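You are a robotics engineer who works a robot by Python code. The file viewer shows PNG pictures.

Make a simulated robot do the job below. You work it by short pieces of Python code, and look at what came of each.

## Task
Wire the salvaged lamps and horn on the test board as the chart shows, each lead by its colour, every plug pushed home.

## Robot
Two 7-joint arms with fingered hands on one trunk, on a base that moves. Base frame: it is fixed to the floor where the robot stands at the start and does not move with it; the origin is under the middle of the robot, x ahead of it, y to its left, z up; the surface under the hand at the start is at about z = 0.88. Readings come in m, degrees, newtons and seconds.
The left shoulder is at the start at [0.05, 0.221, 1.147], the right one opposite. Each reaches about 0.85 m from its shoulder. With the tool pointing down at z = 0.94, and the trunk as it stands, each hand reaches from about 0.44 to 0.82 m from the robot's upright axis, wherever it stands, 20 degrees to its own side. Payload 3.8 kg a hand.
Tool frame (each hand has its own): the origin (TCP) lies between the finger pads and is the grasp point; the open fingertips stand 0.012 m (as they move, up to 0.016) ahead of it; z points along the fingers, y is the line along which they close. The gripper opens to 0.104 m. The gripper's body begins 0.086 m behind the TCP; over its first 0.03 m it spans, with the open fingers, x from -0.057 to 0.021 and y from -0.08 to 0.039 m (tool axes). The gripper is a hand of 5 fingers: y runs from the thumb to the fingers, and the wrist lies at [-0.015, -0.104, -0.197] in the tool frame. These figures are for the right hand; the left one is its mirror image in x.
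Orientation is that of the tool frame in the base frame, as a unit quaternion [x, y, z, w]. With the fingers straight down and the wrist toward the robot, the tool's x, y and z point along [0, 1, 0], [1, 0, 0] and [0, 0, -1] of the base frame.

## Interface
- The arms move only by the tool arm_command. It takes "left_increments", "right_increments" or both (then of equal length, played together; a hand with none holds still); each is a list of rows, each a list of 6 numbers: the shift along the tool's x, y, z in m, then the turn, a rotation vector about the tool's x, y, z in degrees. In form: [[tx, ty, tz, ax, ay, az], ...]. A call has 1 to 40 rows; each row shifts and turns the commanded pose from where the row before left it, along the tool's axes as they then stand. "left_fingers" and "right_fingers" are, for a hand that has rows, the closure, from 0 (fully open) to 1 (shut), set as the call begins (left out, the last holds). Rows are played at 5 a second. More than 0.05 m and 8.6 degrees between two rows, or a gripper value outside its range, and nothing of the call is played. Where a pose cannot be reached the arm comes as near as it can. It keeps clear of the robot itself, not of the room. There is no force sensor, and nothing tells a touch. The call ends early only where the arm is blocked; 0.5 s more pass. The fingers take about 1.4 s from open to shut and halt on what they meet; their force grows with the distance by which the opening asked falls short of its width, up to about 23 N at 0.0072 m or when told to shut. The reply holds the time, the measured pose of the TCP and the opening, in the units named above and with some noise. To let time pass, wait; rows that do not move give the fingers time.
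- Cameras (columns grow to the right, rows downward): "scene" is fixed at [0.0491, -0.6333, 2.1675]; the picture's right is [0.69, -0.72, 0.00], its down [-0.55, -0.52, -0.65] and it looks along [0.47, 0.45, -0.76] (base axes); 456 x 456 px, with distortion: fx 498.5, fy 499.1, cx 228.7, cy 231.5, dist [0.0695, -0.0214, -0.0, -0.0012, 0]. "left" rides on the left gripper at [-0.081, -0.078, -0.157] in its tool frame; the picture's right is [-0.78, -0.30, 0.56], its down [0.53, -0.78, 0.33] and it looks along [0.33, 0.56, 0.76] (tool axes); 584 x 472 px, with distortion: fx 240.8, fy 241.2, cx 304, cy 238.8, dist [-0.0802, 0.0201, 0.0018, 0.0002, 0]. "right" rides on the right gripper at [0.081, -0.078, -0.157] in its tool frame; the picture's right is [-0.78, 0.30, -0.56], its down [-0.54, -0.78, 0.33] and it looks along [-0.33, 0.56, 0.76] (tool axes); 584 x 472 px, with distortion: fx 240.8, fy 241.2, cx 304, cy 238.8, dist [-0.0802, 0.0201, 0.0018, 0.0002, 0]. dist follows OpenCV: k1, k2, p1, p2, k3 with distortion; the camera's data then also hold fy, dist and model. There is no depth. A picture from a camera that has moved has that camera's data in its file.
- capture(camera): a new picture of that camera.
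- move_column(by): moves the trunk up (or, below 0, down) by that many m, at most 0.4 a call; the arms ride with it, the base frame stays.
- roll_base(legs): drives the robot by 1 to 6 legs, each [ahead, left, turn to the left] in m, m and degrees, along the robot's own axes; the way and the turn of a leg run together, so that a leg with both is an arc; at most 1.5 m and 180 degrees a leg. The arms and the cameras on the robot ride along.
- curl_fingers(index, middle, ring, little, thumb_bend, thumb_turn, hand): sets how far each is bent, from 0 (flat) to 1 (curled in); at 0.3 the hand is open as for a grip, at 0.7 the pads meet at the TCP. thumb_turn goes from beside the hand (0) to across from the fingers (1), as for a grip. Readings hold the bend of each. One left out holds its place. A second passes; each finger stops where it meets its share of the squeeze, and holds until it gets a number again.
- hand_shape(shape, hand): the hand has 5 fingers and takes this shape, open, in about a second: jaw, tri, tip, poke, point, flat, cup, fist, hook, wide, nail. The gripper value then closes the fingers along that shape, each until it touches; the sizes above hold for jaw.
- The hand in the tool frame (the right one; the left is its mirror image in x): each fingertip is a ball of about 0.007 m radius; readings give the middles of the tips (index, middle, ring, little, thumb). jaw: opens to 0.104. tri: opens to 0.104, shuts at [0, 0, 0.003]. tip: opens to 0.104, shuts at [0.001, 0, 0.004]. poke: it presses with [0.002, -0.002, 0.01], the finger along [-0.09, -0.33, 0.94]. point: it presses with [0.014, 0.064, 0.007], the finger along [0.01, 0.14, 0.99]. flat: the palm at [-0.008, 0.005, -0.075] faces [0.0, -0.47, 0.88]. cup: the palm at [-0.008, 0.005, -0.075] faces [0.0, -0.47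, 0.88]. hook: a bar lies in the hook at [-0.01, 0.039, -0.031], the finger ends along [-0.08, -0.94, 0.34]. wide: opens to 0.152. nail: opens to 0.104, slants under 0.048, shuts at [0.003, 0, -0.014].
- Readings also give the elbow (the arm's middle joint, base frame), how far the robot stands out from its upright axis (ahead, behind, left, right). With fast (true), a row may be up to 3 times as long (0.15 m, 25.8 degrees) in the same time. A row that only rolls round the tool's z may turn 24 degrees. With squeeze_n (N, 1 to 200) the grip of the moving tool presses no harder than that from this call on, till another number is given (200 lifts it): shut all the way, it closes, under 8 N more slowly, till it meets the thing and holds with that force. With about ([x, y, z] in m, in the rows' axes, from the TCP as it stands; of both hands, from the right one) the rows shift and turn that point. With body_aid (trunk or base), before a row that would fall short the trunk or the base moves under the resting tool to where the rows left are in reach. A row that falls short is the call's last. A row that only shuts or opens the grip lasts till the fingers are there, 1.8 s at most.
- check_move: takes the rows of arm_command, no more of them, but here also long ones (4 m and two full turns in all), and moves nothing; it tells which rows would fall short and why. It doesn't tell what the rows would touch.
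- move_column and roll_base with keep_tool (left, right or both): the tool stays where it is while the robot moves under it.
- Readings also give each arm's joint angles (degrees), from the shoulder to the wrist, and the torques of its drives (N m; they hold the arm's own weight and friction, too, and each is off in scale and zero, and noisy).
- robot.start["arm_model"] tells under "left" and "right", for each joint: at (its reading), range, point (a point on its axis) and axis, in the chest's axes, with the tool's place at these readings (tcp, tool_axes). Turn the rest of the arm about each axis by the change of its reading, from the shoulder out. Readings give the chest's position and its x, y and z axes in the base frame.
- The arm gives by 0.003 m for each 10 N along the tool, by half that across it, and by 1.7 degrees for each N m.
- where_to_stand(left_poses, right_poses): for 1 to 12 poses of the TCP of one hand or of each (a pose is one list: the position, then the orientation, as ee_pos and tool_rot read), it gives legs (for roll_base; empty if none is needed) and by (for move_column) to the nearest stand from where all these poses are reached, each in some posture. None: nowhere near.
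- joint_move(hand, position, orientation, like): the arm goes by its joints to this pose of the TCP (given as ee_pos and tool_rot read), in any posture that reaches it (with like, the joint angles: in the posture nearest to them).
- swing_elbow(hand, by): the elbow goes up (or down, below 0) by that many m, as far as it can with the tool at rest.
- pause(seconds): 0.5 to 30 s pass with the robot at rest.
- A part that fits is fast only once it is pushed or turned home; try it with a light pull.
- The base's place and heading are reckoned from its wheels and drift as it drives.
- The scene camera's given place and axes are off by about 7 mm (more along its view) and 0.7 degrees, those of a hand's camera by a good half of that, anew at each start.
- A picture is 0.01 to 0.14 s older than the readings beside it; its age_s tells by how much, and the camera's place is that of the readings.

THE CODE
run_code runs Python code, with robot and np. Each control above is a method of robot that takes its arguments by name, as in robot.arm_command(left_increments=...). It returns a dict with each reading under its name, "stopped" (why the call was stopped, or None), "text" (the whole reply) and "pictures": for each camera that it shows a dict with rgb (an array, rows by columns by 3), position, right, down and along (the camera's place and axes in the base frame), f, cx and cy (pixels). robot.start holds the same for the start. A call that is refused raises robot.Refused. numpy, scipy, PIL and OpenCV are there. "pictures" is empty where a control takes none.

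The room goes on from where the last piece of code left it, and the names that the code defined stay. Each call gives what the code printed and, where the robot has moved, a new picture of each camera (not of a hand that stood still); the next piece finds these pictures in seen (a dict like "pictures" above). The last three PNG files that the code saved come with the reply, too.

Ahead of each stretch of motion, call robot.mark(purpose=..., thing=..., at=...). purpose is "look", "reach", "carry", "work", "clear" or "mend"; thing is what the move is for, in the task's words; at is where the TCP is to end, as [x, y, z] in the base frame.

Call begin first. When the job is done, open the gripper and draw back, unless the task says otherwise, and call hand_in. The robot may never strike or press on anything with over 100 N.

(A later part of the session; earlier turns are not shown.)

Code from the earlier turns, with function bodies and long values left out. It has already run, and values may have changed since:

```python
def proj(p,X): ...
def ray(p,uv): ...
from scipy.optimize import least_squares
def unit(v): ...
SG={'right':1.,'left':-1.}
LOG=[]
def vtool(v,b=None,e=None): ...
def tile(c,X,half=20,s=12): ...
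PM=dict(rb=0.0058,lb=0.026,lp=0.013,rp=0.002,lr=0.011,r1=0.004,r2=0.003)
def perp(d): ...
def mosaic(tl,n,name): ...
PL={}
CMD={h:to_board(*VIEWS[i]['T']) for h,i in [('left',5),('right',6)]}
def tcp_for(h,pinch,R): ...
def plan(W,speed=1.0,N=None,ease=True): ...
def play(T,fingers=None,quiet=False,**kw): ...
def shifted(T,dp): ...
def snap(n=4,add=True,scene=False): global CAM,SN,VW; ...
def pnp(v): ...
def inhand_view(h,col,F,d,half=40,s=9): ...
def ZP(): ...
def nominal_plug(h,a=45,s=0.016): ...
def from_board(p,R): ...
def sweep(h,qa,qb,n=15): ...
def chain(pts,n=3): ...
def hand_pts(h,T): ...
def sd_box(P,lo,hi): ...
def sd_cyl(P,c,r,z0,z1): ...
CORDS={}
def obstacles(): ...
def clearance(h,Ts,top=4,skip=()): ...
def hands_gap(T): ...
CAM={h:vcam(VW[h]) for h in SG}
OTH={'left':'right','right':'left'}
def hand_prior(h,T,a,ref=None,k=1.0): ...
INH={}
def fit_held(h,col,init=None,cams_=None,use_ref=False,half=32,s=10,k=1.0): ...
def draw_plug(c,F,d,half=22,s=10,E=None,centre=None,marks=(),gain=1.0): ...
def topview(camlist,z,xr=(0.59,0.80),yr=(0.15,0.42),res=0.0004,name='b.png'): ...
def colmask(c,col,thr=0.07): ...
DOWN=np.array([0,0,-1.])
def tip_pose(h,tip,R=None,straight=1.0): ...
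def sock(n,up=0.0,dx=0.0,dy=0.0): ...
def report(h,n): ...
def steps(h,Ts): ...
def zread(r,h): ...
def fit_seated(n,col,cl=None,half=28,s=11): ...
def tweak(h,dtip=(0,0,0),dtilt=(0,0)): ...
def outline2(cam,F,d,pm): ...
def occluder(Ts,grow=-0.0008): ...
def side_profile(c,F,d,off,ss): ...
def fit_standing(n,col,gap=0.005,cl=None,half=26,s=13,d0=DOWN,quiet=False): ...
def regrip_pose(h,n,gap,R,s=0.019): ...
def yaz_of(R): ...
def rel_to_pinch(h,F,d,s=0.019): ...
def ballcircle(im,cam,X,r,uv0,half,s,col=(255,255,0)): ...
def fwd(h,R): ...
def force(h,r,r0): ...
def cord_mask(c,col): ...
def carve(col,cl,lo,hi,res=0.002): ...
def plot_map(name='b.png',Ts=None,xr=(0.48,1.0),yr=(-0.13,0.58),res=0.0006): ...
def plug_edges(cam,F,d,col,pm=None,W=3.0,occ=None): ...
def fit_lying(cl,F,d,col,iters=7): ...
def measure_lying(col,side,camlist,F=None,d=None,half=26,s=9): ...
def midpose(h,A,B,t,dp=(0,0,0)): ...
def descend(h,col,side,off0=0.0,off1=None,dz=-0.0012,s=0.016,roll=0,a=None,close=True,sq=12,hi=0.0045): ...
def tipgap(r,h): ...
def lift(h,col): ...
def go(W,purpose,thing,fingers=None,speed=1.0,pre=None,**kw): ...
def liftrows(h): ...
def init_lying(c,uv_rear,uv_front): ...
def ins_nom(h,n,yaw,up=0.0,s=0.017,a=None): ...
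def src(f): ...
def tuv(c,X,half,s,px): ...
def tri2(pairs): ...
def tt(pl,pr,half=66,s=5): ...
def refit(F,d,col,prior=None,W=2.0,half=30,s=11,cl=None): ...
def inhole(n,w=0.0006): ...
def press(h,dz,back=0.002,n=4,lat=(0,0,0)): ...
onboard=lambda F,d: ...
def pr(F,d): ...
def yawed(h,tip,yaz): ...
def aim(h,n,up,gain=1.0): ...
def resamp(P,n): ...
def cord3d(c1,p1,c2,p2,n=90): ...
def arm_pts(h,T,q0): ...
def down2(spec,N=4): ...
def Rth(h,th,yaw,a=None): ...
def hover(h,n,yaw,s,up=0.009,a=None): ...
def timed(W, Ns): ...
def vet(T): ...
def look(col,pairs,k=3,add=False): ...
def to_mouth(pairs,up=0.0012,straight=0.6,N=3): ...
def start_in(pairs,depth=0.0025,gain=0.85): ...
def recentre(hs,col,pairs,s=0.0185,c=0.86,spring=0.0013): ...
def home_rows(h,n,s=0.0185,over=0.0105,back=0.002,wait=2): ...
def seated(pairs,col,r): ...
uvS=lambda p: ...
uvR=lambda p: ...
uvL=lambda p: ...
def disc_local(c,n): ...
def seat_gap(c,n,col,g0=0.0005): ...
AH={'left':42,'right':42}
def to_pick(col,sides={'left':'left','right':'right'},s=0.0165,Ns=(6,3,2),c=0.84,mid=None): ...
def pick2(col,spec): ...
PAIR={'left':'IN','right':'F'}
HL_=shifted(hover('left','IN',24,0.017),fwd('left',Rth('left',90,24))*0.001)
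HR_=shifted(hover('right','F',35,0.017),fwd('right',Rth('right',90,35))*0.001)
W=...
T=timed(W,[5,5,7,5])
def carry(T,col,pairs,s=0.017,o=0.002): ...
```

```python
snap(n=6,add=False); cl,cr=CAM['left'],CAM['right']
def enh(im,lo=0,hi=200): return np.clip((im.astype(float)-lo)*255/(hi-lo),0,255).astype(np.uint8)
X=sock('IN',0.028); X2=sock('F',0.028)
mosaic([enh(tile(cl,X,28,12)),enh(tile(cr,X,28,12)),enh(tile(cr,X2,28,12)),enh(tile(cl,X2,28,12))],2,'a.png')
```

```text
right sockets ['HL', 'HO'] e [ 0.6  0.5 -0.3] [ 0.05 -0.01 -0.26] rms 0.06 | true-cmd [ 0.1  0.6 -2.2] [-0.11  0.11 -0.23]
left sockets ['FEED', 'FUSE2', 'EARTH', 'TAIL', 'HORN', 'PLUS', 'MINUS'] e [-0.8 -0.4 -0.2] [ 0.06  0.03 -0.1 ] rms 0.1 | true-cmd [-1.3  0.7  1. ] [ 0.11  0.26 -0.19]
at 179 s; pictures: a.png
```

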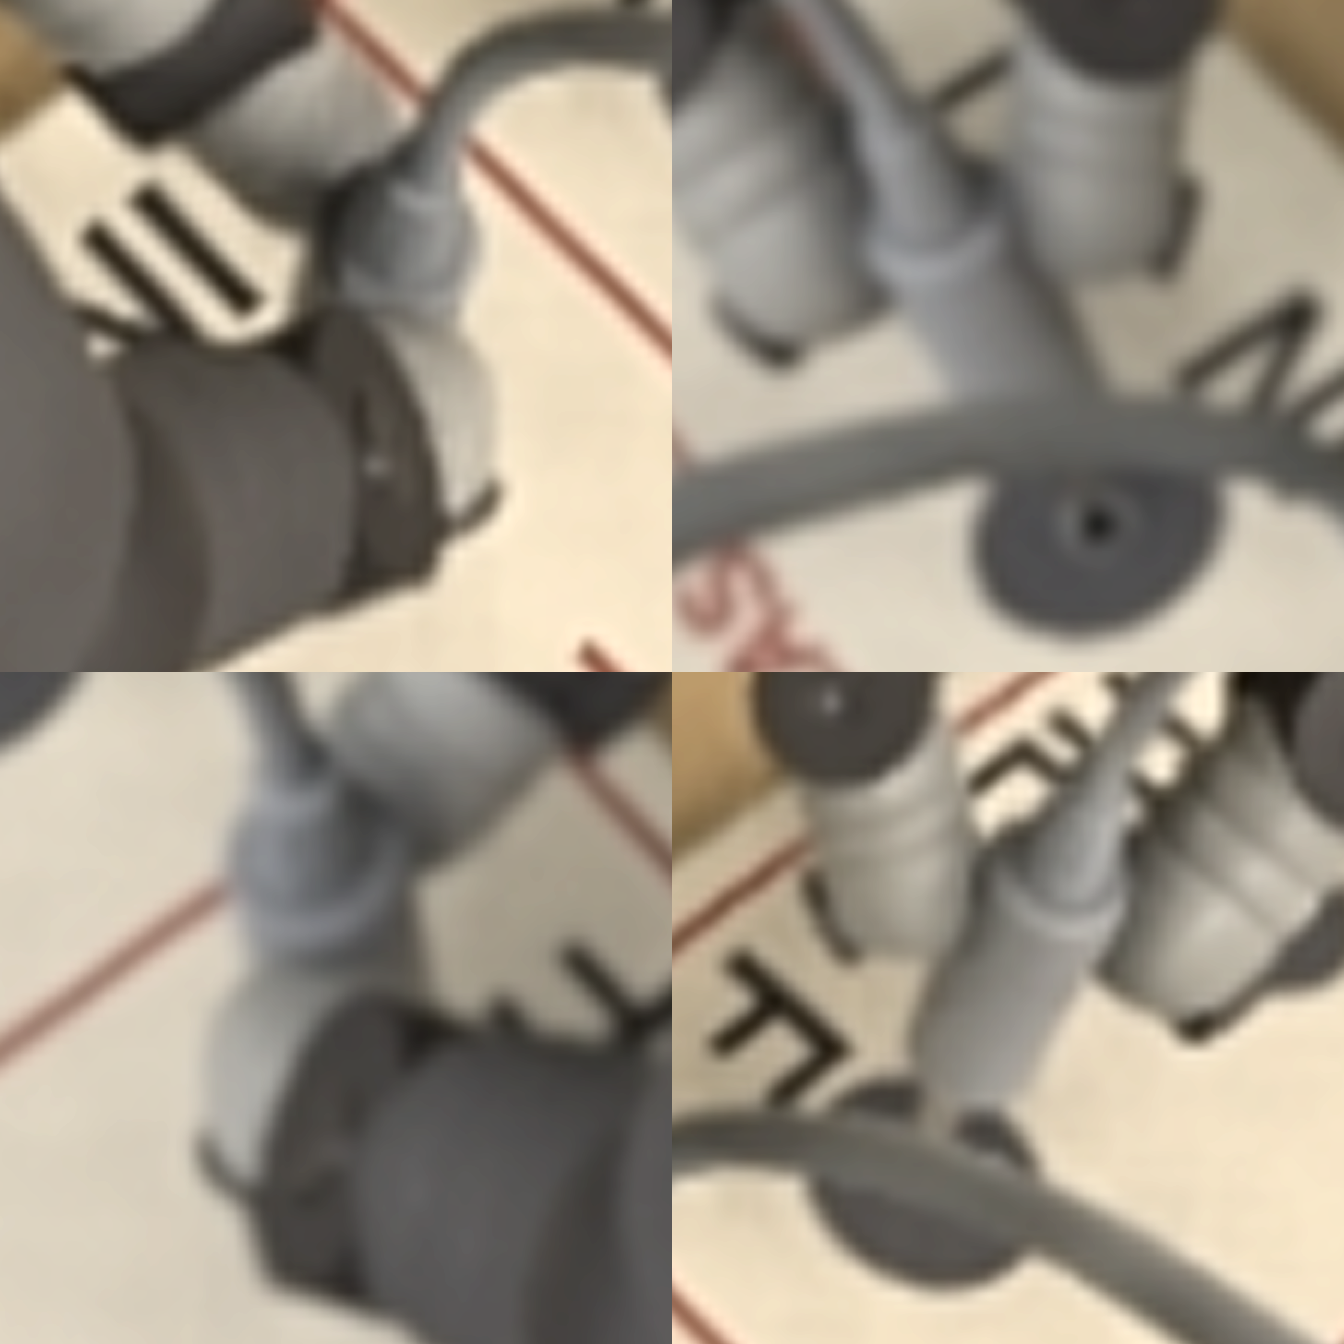

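```python
def T12(c,X,p): return tuv(c,X,28,12,(p[0]%672,p[1]%672))
rearL,e=tri2([(cl,T12(cl,X,(395,236))),(cr,T12(cr,X,(938,220)))]); print(rearL,e)
rearR,e=tri2([(cr,T12(cr,X2,(320,865))),(cl,T12(cl,X2,(1058,885)))]); print(rearR,e)
def fit_marked(h,col,rear,d0,marks=(),w=0.0005):
    T=vtool(VW[h]); p,R=T
    def pr(F,d): return np.concatenate([(F-d*PM['lb']-rear)/w,(d-d0)/0.15]+[(proj(c,F+d*s_)-uv)/sg for c,s_,uv,sg in marks])
    F,d,t=refit(rear+d0*PM['lb'],d0,col,pr,cl=[CAM[h],CAM[OTH[h]]]); INH[h]=(R.T@(F-p),R.T@d); rel_to_pinch(h,F,d,0.0185); return t
tl=fit_marked('left','grey',rearL,unit([0.13,0.05,-1]),[(cr,0.0,T12(cr,X,(1032,398)),0.7)]); report('left','IN')
tl+=fit_marked('right','grey',rearR,DOWN,[(cl,0.0,T12(cl,X2,(980,1060)),0.7)]); report('right','F')
mosaic([enh(t) for t in tl],2,'a.png')
```

```text
[0.7142 0.4506 0.9571] 0.010245220432324231
[0.7172 0.3921 0.9573] 0.5986098169121306
grey face [0.7165 0.4525 0.9325] tip [0.718  0.4536 0.9191] tilt 8.2 az 38 [17, 12] [0.39 0.91 0.35 1.94 0.97] 0.3
   plug rel. to pads mm: along 2.6 y -0.8 outward 5.0
    left IN tip - hole mm [2.3 2.1 7. ] tilt [6.4 5. ]
grey face [0.7168 0.3927 0.9328] tip [0.7168 0.3929 0.9193] tilt 0.7 az 80 [9, 33] [0.18 0.43 0.25 0.89 0.51] 0.24
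   plug rel. to pads mm: along -0.4 y -0.2 outward 3.2
    right F tip - hole mm [1.  1.3 7.2] tilt [0.1 0.7]
at 179 s; pictures: a.png
```

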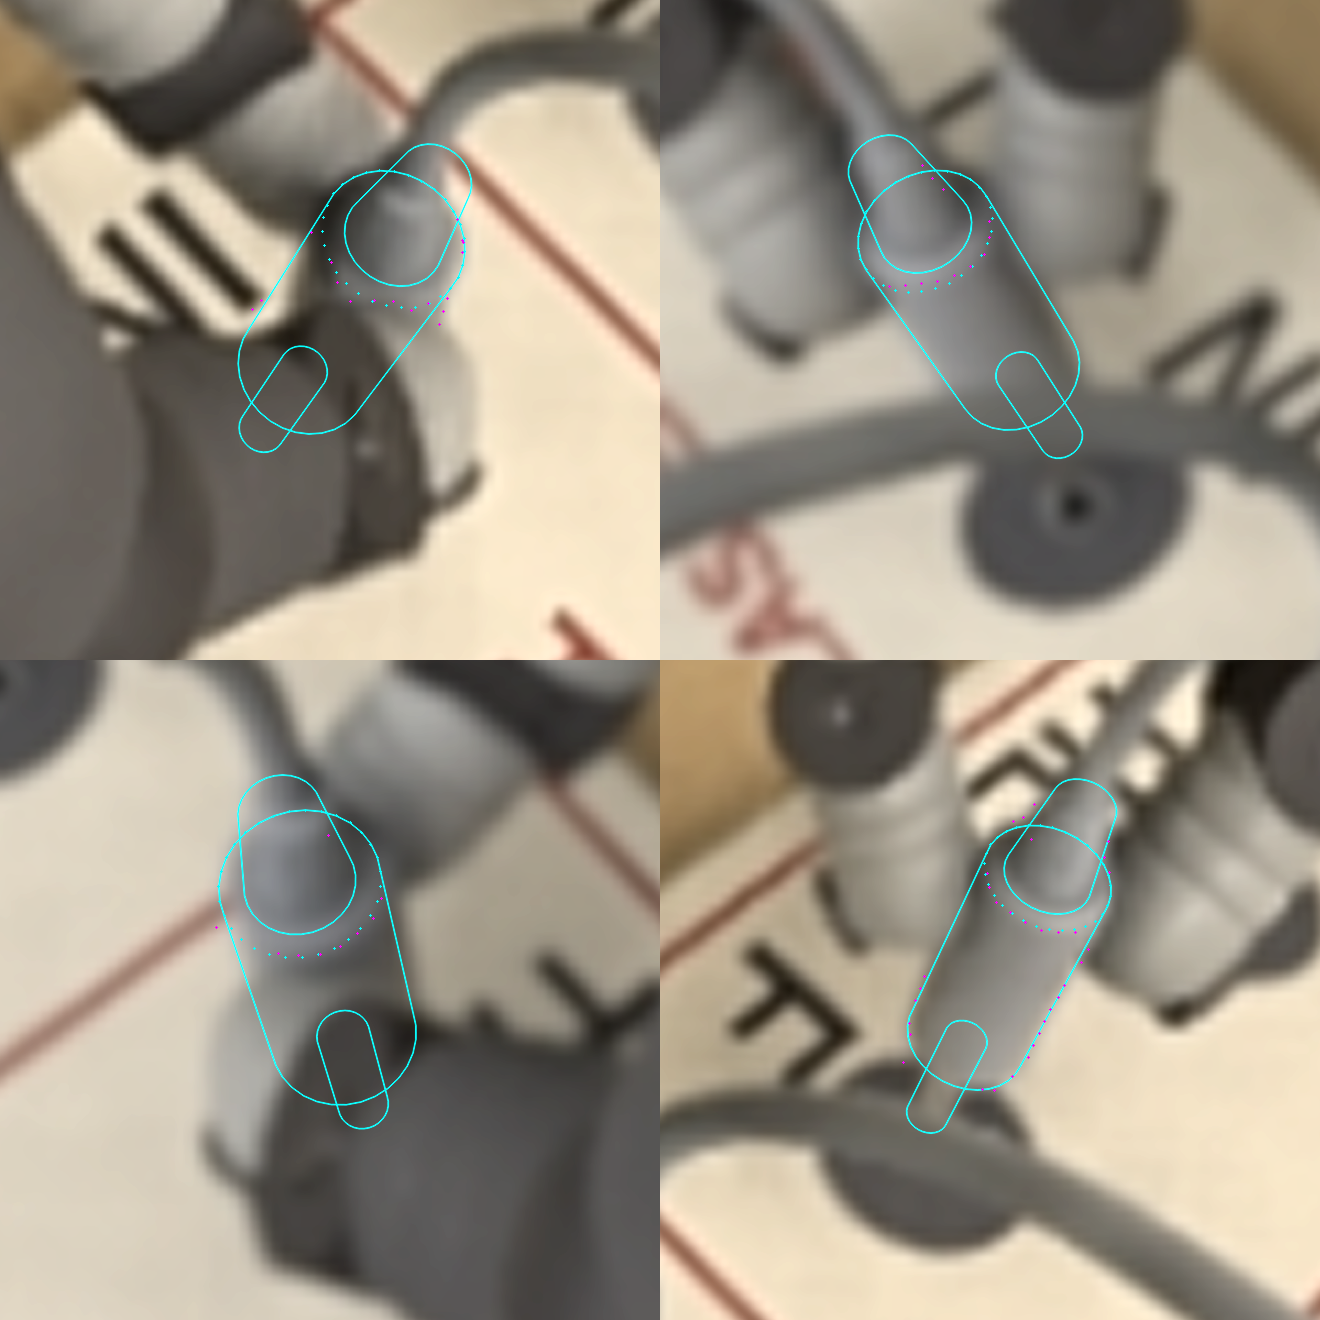

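```python
p,R=vtool(VW['left']); Xl=p+R@(INH['left'][0]-INH['left'][1]*0.008); T11=lambda c,X,p:tuv(c,X,30,11,(p[0]%660,p[1]%660))
mk=[(cr,0.0,T12(cr,X,(1032,398)),0.5),(cl,-0.0352,T11(cl,Xl,(408,180)),0.25),(cl,-0.0252,T11(cl,Xl,(387,238)),0.25)]
rel,e=tri2([(cl,T11(cl,Xl,(408,180))),(cr,T11(cr,Xl,(884,165)))]); print(rel,e,unit(rearL-rel))
tl=fit_marked('left','grey',rearL,unit([0.13,-0.03,-1]),mk); report('left','IN')
mosaic([enh(t) for t in tl],2,'a.png')
```

```text
[0.7134 0.4505 0.9662] 0.4849818304157907 [ 0.0809  0.0178 -0.9966]
grey face [0.7164 0.4516 0.9322] tip [0.7177 0.4522 0.9188] tilt 6.1 az 25 [15, 10] [0.42 0.82 0.27 1.72 0.94] 0.4
   plug rel. to pads mm: along 3.0 y -0.6 outward 4.9
    left IN tip - hole mm [2.  0.6 6.7] tilt [5.6 2.6]
at 179 s; pictures: a.png
```

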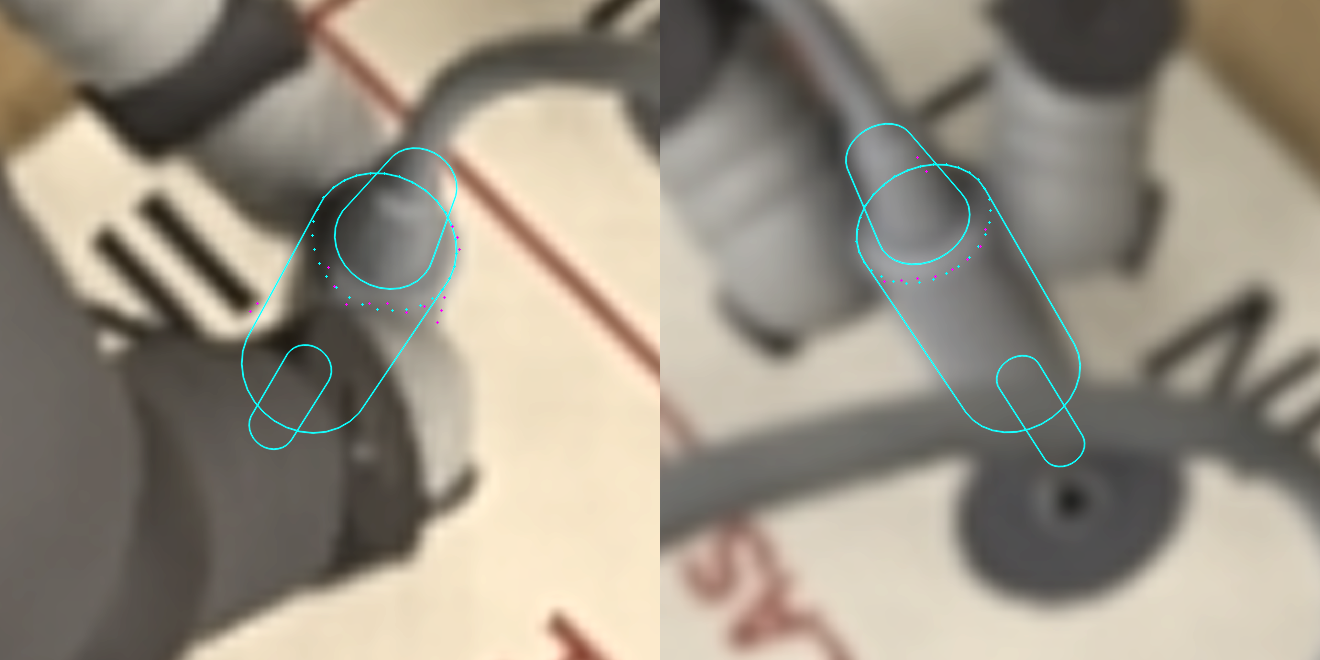

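```python
def fit_manual(F,d,sides=(),marks=(),prior=None,rb=0.0057):
    u,v=perp(d); F=np.array(F,float)
    def un(x): return F+x[:3]*1e-3,unit(d+(x[3]*u+x[4]*v)*0.03)
    def res(x):
        F2,d2=un(x); out=[x*0.03]
        for c,uv in sides:
            r_=ray(c,uv); n_=unit(np.cross(r_,d2)); out.append([(abs((F2-np.array(c['position']))@n_)-rb)/0.0003])
        for c,s_,uv,sg in marks: out.append((proj(c,F2+d2*s_)-uv)/sg)
        if prior: out.append(prior(F2,d2))
        return np.concatenate(out)
    s=least_squares(res,np.zeros(5)); print('res',s.fun[5:].round(1)); return un(s.x)
def set_inh(h,F,d):
    p,R=vtool(VW[h]); INH[h]=(R.T@(F-p),R.T@d); rel_to_pinch(h,F,d,0.0185)
def held(h):
    p,R=vtool(VW[h]); return p+R@INH[h][0],R@INH[h][1]
sides=[(cl,T12(cl,X,q)) for q in [(312,235),(298,300),(478,240),(458,318)]]+[(cr,T12(cr,X,q)) for q in [(880,285),(945,385),(1072,305),(1105,375)]]
marks=[(cl,-0.0252,T12(cl,X,(395,236)),0.4),(cr,-0.0252,T12(cr,X,(938,220)),0.4),(cl,-0.0352,T12(cl,X,(418,175)),0.6),(cr,-0.0352,T12(cr,X,(895,135)),0.6)]
F,d=fit_manual(*held('left'),sides,marks); set_inh('left',F,d); report('left','IN')
mosaic([enh(draw_plug(c,F,d,28,12,centre=X)) for c in (cl,cr)],2,'a.png')
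```

```text
res [-0.4 -0.3 -1.3  0.2  0.9 -0.8  0.3 -0.2  0.3 -0.3  0.5  0.4 -0.8  0.3 -0.5 -0.7]
   plug rel. to pads mm: along 4.1 y -0.3 outward 5.3
    left IN tip - hole mm [-0.2 -4.9  6.4] tilt [ 1.9 -5.6]
at 179 s; pictures: a.png
```

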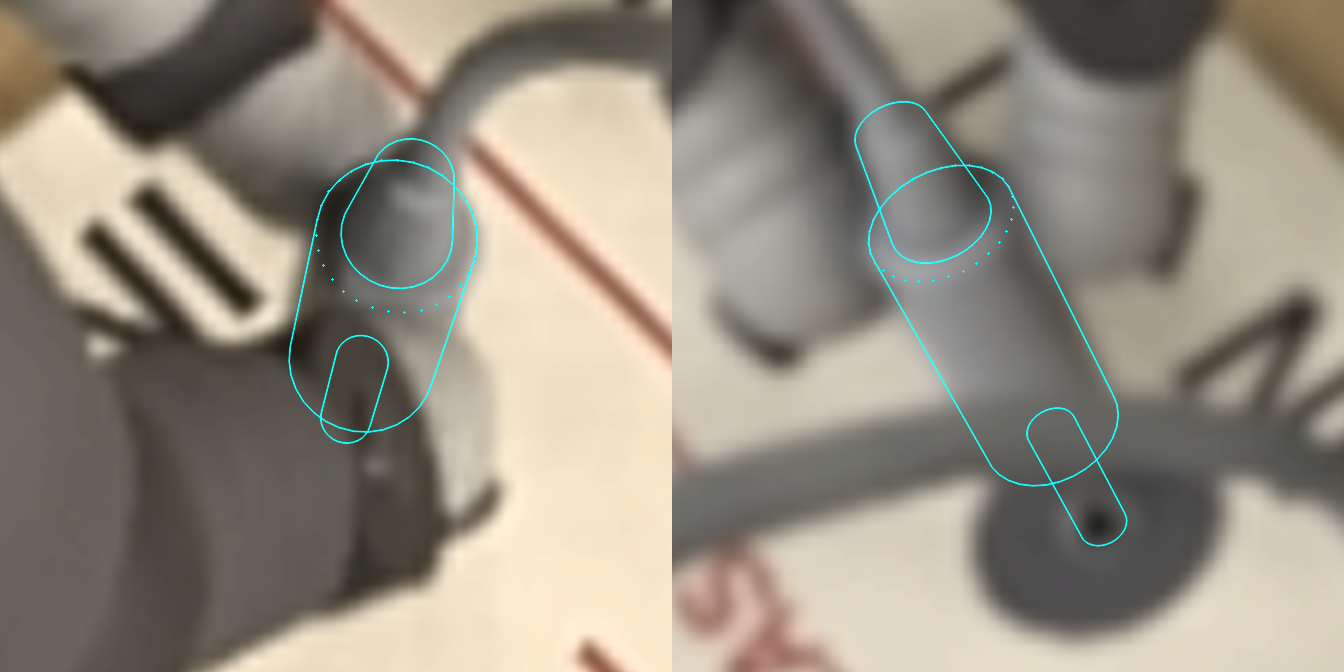

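```python
tweak('left',(1.0,4.0,0.2),(2.5,6.0)); report('left','IN')
r=to_mouth({'right':'F'},up=0.0012,straight=0.3,N=2); RF={h:r for h in SG}
snap(n=6,add=False); cl,cr=CAM['left'],CAM['right']
def four(hs=('left','right'),name='a.png',hi=200):
    global XC; XC={}; tl=[]
    for h in hs:
        F,d=held(h); XC[h]=F-d*0.008; tl+=[enh(draw_plug(CAM[c],F,d,28,12),hi=hi) for c in (h,OTH[h])]
    mosaic(tl,2,name)
report('right','F'); report('left','IN'); four()
```

```text
left IN tip - hole mm [ 0.8 -0.9  6.6] tilt [4.4 0.4]
right sockets ['HL'] e [-0.   0.7  0.1] [ 0.01  0.   -0.  ] rms 0.0 | true-cmd [-0.4  1.2 -1. ] [0.07 0.05 0.02]
left sockets ['FEED', 'FUSE2', 'EARTH', 'TAIL', 'HORN', 'PLUS', 'MINUS'] e [-0.6 -0.4 -0.1] [-0.02 -0.01 -0.12] rms 0.11 | true-cmd [-1.1  0.7  1.1] [ 0.14  0.29 -0.19]
    right F tip - hole mm [-0.5  0.8  1.8] tilt [0.1 0.7]
    left IN tip - hole mm [ 1.1 -0.9  6.7] tilt [4.4 0.4]
at 180 s; pictures: scene, right, a.png
```

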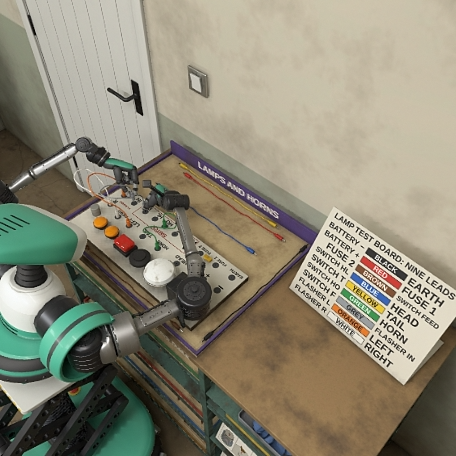

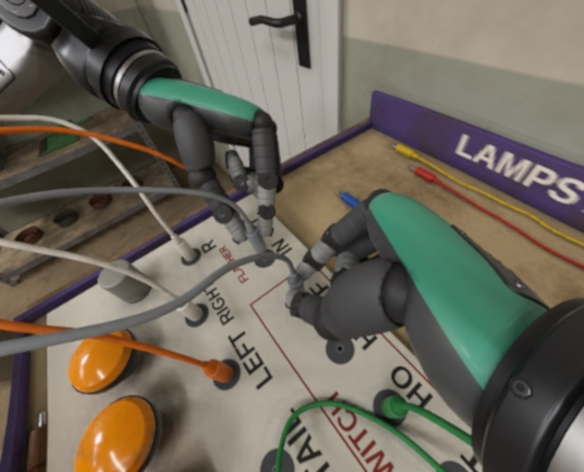

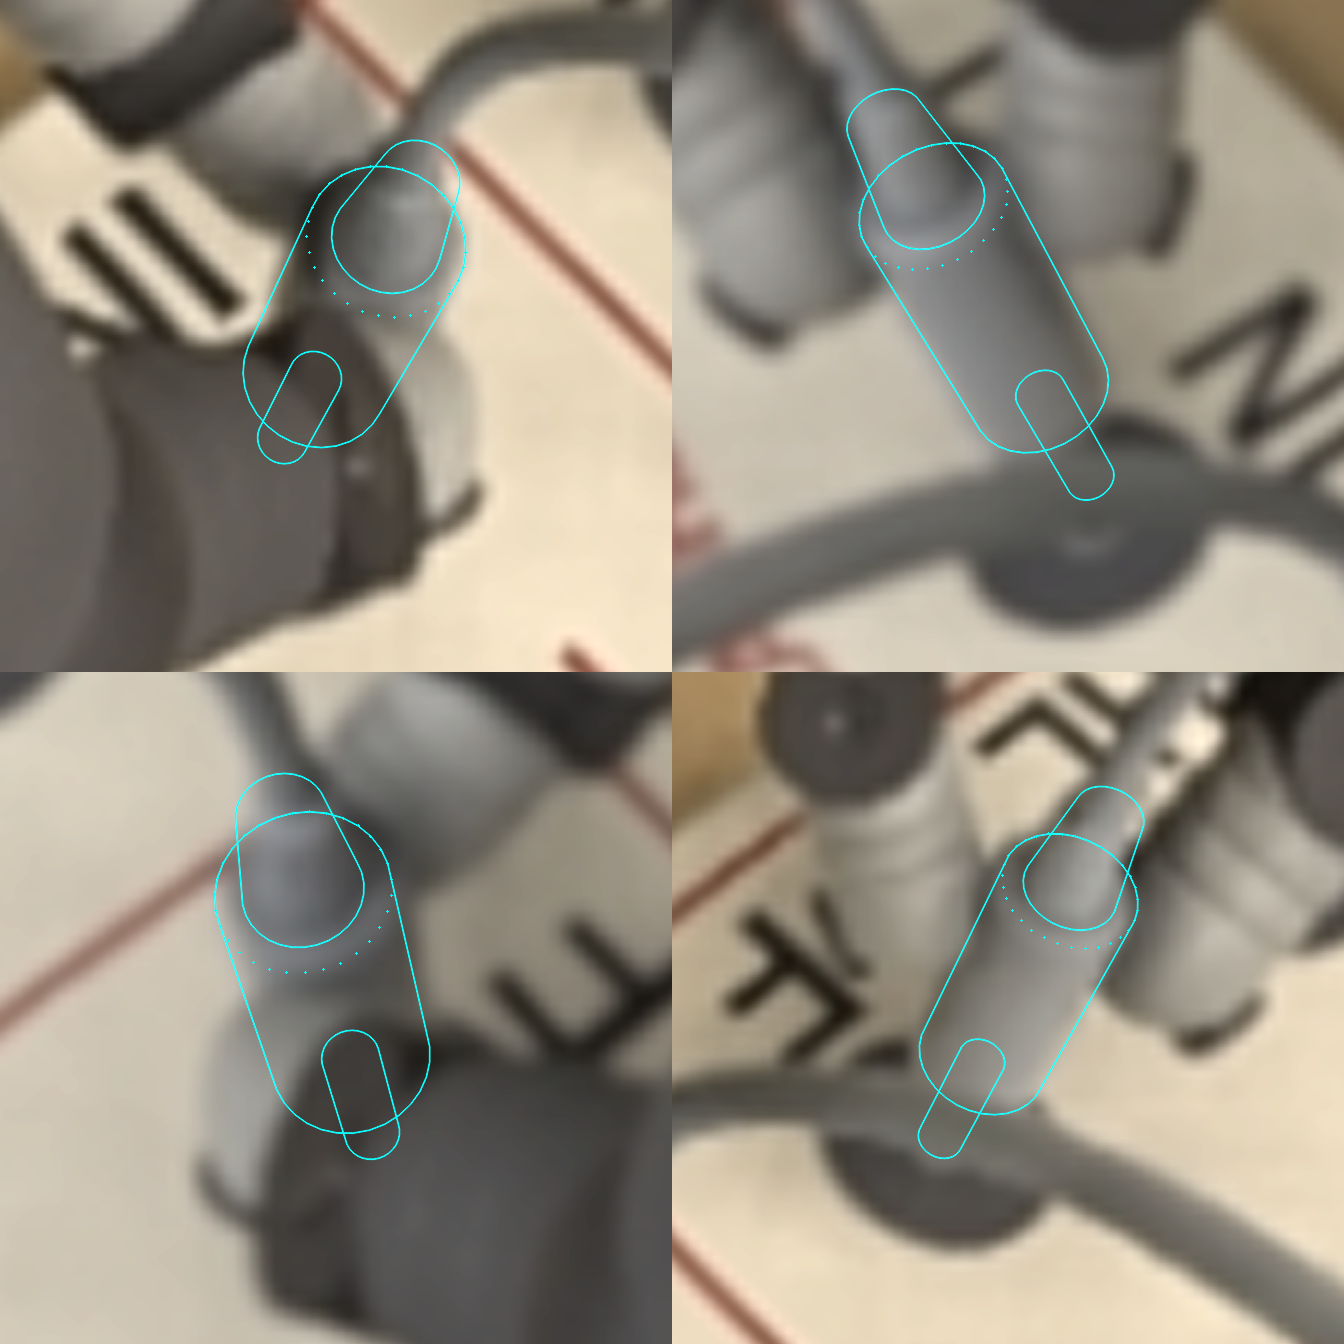

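```python
robot.mark(purpose='work',thing='grey plugs into F and IN',at=[float(x) for x in from_board(*aim('right','F',-0.0135))[0]])
r=start_in({'right':'F'},depth=0.003,gain=0.8); snap(n=6,add=False); report('right','F'); report('left','IN'); four()
```

```text
{'right': ([0.6, 1.6, -2.2], 21.8)}
right sockets ['HL', 'LEFT'] e [0.1 0.3 0.1] [-0.01 -0.02  0.14] rms 0.02 | true-cmd [-0.5  1.5 -0.4] [ 0.06 -0.01  0.14]
left sockets ['FEED', 'FUSE2', 'EARTH', 'TAIL', 'HORN', 'PLUS', 'MINUS'] e [-0.6 -0.4 -0.2] [-0.02 -0.02 -0.1 ] rms 0.14 | true-cmd [-1.3  0.7  1.2] [ 0.15  0.28 -0.18]
    right F tip - hole mm [-0.2  0.5 -2.4] tilt [0.2 0.7]
    left IN tip - hole mm [ 0.8 -1.   6.8] tilt [4.4 0.5]
at 180 s; pictures: scene, right, a.png
```

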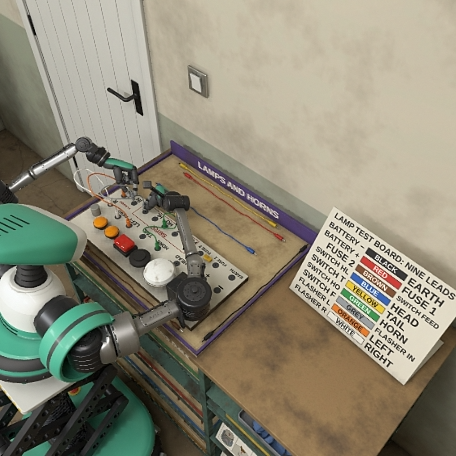

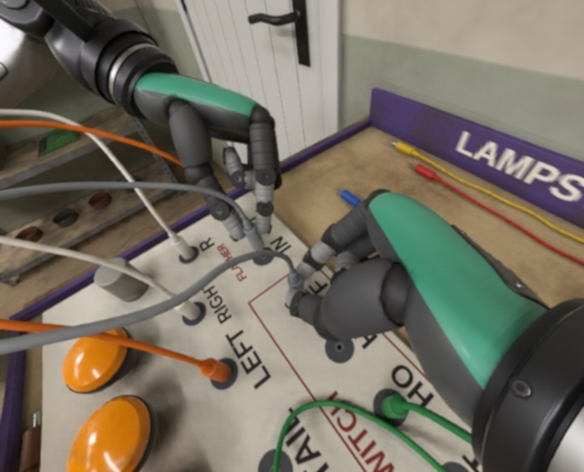

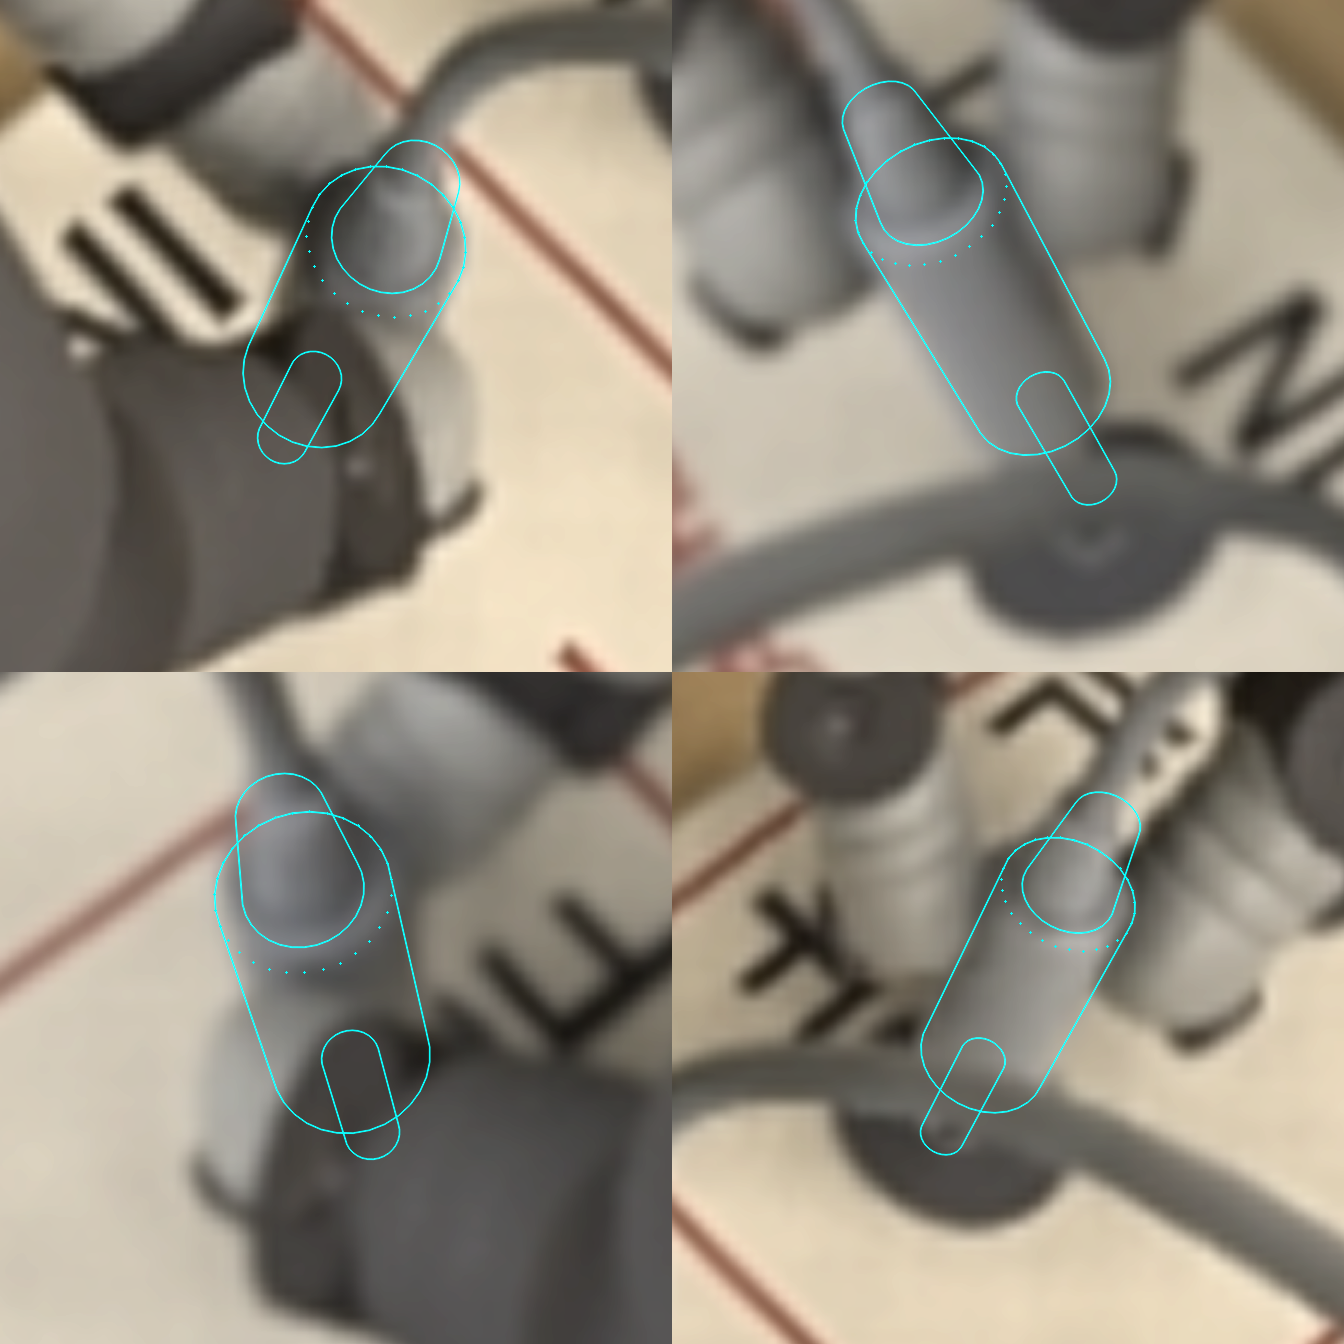

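```python
r=play(steps('right',press('right',0.0025,back=-0.0002,n=2)),quiet=True); print(force('right',r,RF['right'])[0],tipgap(r,'right'))
snap(n=6,add=False); report('right','F'); report('left','IN'); four()
```

```text
[-0.1  1.1 -3.6] 21.3
right sockets ['HL', 'LEFT'] e [-0.6  0.7  0.2] [-0.   -0.01  0.08] rms 0.01 | true-cmd [-0.8  1.3  0.4] [0.06 0.   0.09]
left sockets ['FEED', 'FUSE2', 'EARTH', 'TAIL', 'HORN', 'PLUS', 'MINUS'] e [-0.6 -0.4 -0.2] [-0.02 -0.03 -0.1 ] rms 0.14 | true-cmd [-1.4  0.7  0.9] [ 0.14  0.27 -0.17]
    right F tip - hole mm [-0.6  0.4 -4.1] tilt [0.2 0.7]
    left IN tip - hole mm [ 0.8 -0.9  6.5] tilt [4.4 0.5]
at 182 s; pictures: scene, a.png
```

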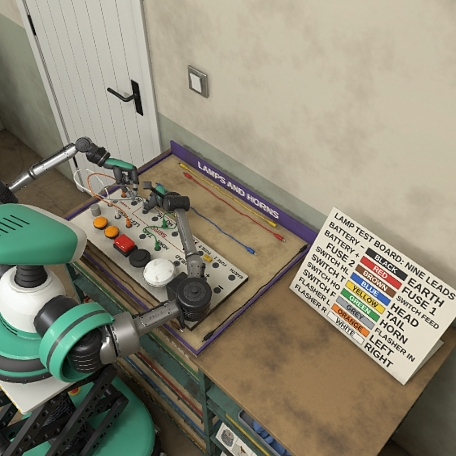

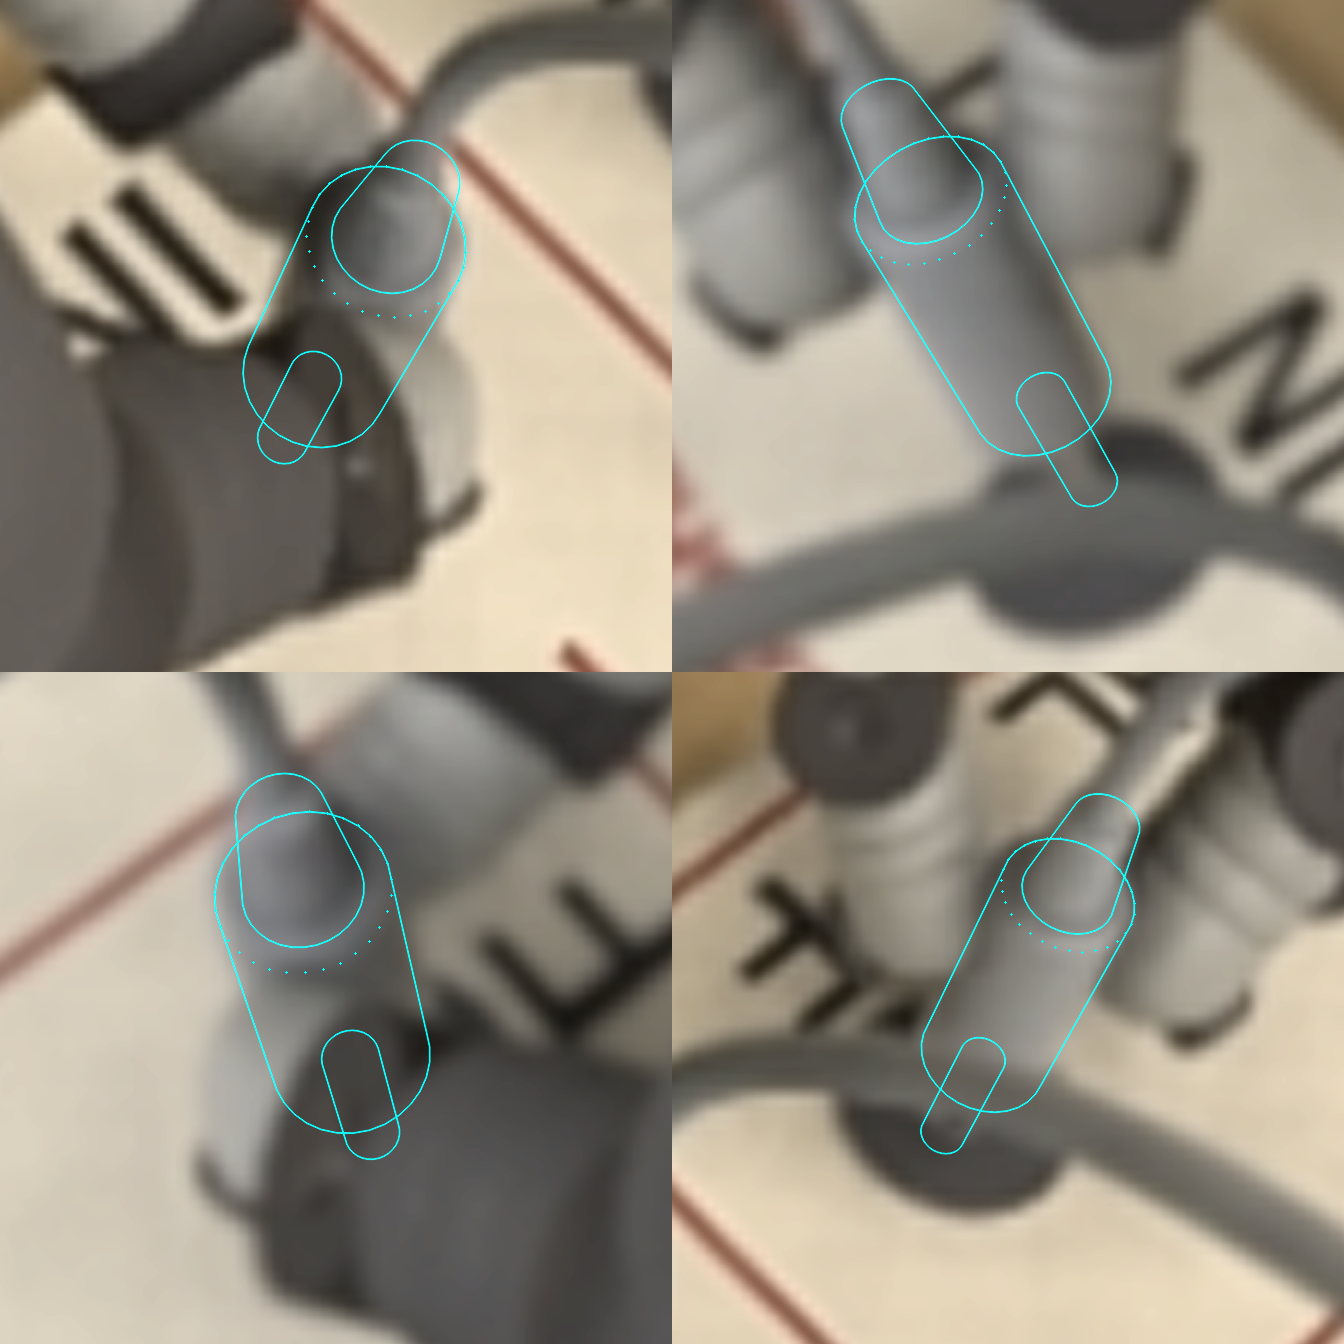

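```python
snap(n=10,add=False); cl,cr=CAM['left'],CAM['right']; X=XC['left']
im=tile(cr,X,28,12); im2=tile(cl,X,28,12)
F,d=held('left')
F_,d_,t=refit(F,d,'grey',lambda F2,d2:np.r_[(F2-d2*PM['lb']-(F-d*PM['lb']))/0.0006,(d2-d)/0.06],W=1.8,half=28,s=12); print((F_+d_*PM['lp']-sock('IN'))*1e3)
mosaic([enh(im2,20,150),enh(im,30,130)]+[enh(x) for x in t],2,'a.png')
```

```text
right sockets ['HL', 'LEFT'] e [-0.6  0.7  0.2] [-0.   -0.01  0.08] rms 0.01 | true-cmd [-0.8  1.3  0.4] [0.06 0.   0.09]
left sockets ['FEED', 'FUSE2', 'EARTH', 'TAIL', 'HORN', 'PLUS', 'MINUS'] e [-0.6 -0.4 -0.2] [-0.02 -0.02 -0.1 ] rms 0.15 | true-cmd [-1.4  0.7  0.9] [ 0.14  0.28 -0.18]
grey face [0.7171 0.4512 0.9332] tip [0.7193 0.4518 0.9199] tilt 9.8 az 15 [17, 12] [0.57 1.81 0.36 3.72 1.24] 0.28
[3.6414 0.2252 7.8305]
at 182 s; pictures: a.png
```

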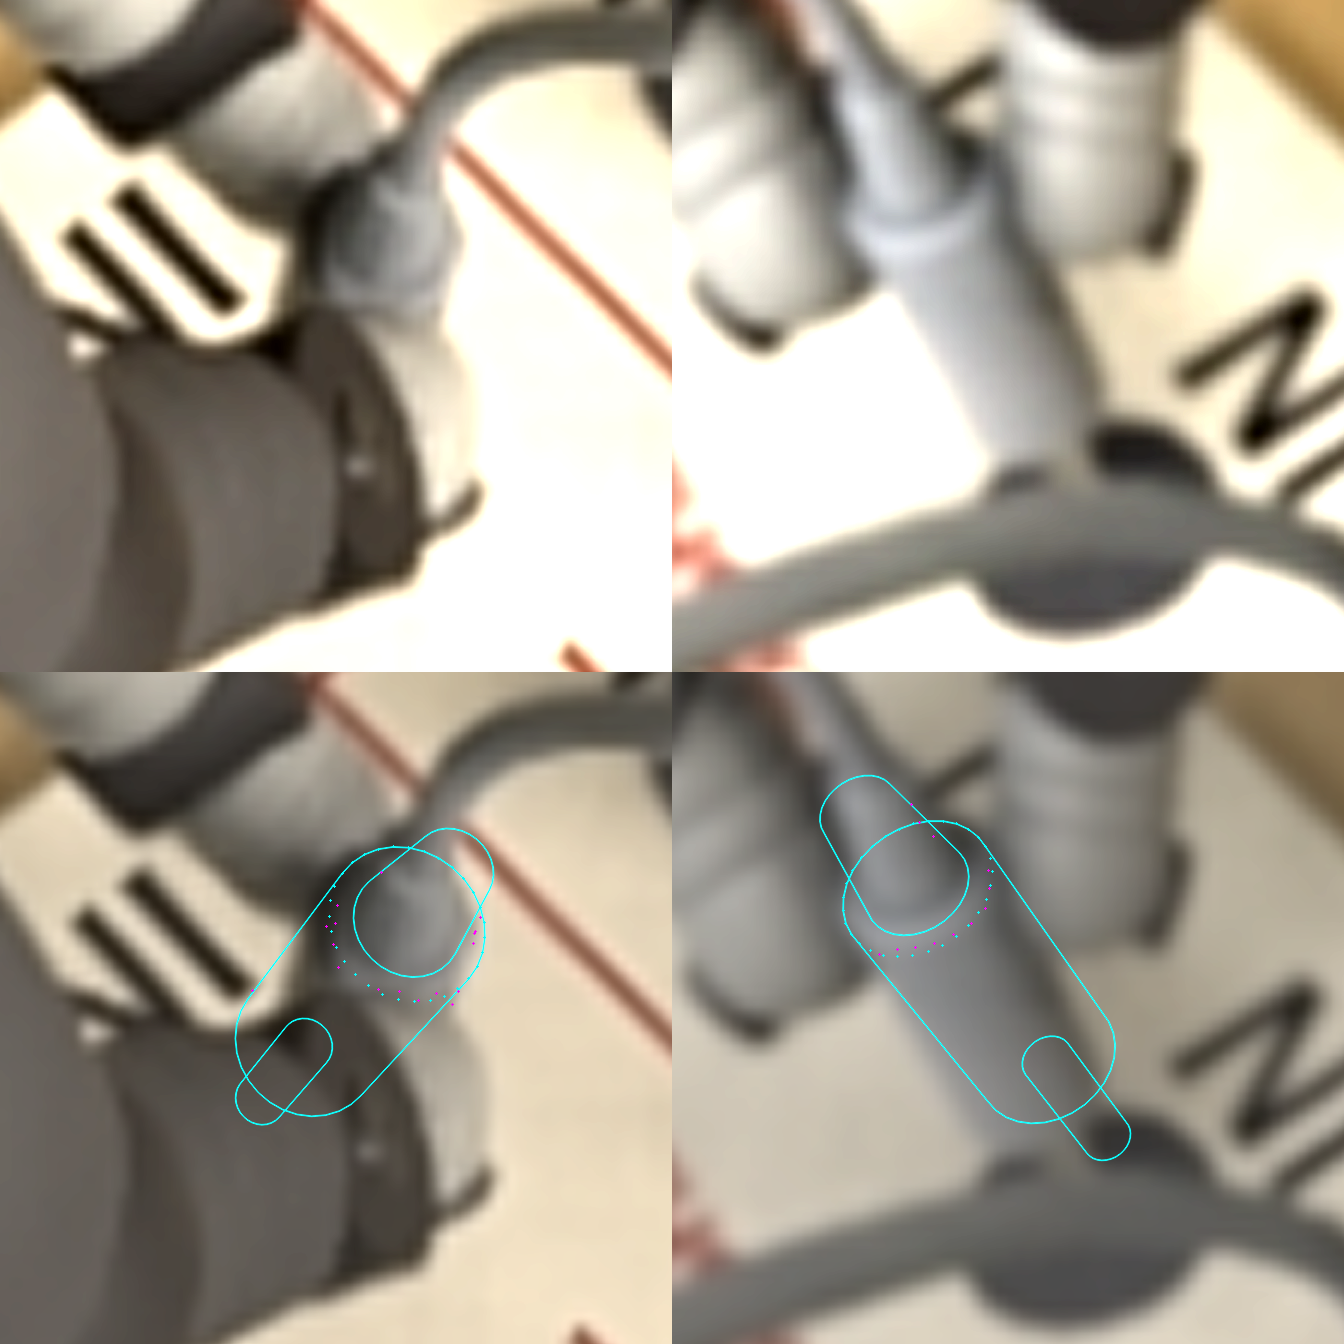

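```python
sides=[(cl,T12(cl,X,q)) for q in [(294,240),(281,303),(462,240),(443,315)]]+[(cr,T12(cr,X,q)) for q in [(888,285),(975,435),(1060,290),(1102,385)]]
marks=[(cl,-0.0252,T12(cl,X,(379,235)),0.4),(cr,-0.0252,T12(cr,X,(925,192)),0.4),(cl,-0.0352,T12(cl,X,(400,178)),0.8),(cr,0.0,T12(cr,X,(1040,408)),0.3)]
F,d=fit_manual(*held('left'),sides,marks); set_inh('left',F,d); report('left','IN')
mosaic([enh(draw_plug(c,F,d,28,12,centre=X),20,160) for c in (cl,cr)],2,'a.png')
```

```text
res [-0.4 -0.6 -1.4  0.1 -0.5 -2.2 -1.3 -1.8  0.1  0.5  0.6 -1.  -0.3 -0.2 -0.5  0.6]
   plug rel. to pads mm: along 3.2 y -1.0 outward 5.1
    left IN tip - hole mm [-1.  -3.7  7.1] tilt [ 1.3 -4.4]
at 182 s; pictures: a.png
```

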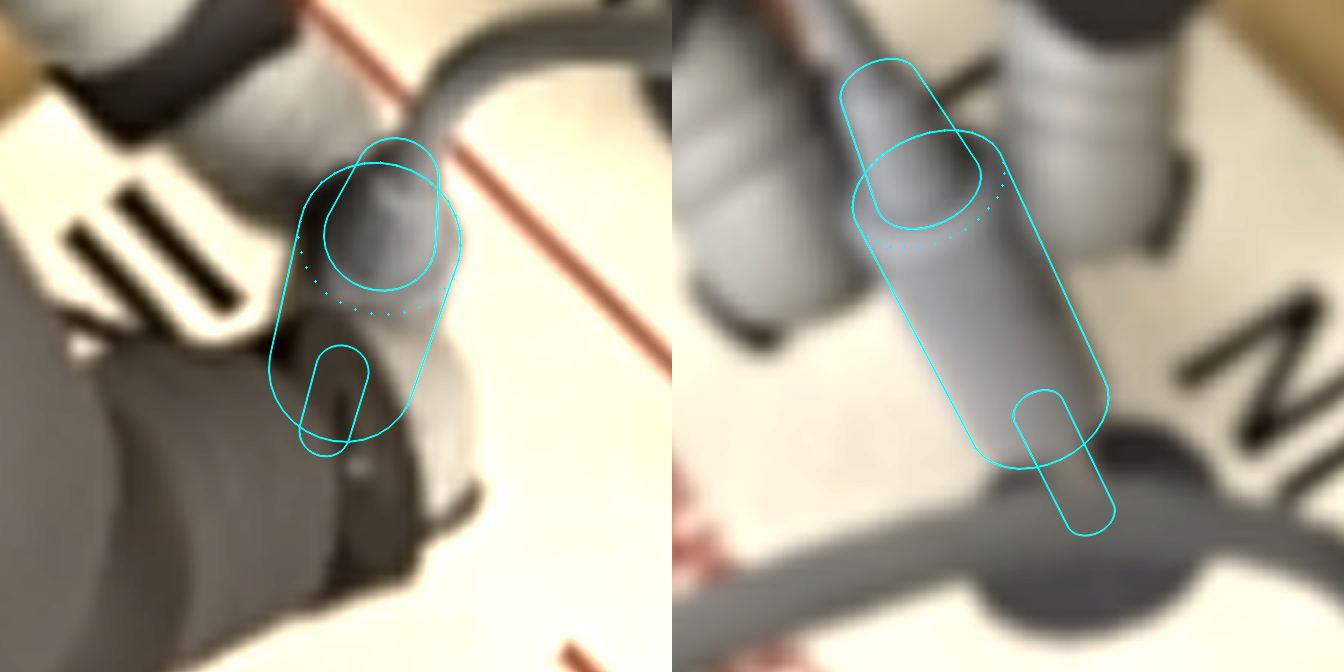

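```python
tweak('left',(0.1,0.3,0),(0.2,0.4))
h='left'; p,R=vtool(VW[h]); off=p-CMD[h][0]; G=tip_pose(h,sock('IN',0.0015),R=R,straight=0.6); G=(G[0]-off*0.7,(G[1]@R.T)@CMD[h][1])
T=plan({'left':[G]},N=3); T['right']=[CMD['right']]+press('right',0.0035,back=-0.0003,n=3)
r=play(T,quiet=True); RF['left']=r; print(force('right',r,RF['right'])[0],tipgap(r,'right'),tipgap(r,'left'))
snap(n=8,add=False); report('right','F'); report('left','IN'); four(hi=170)
```

```text
[-0.4  0.5 -3.7] 21.3 20.7
right sockets ['HL'] e [0.3 0.8 0.2] [ 0. -0.  0.] rms 0.0 | true-cmd [-0.7  0.6  0.4] [0.09 0.04 0.01]
left sockets ['FEED', 'FUSE2', 'EARTH', 'TAIL', 'HORN', 'HEAD', 'PLUS', 'MINUS'] e [-0.3 -1.  -0.3] [ 0.05 -0.07  0.02] rms 0.13 | true-cmd [-2.6  0.2  0.3] [-0.27 -0.12 -0.14]
    right F tip - hole mm [-0.7  0.  -7.6] tilt [0.2 0.7]
    left IN tip - hole mm [-1.3 -0.6  1.1] tilt [ 1. -2.]
at 183 s; pictures: scene, right, left, a.png
```

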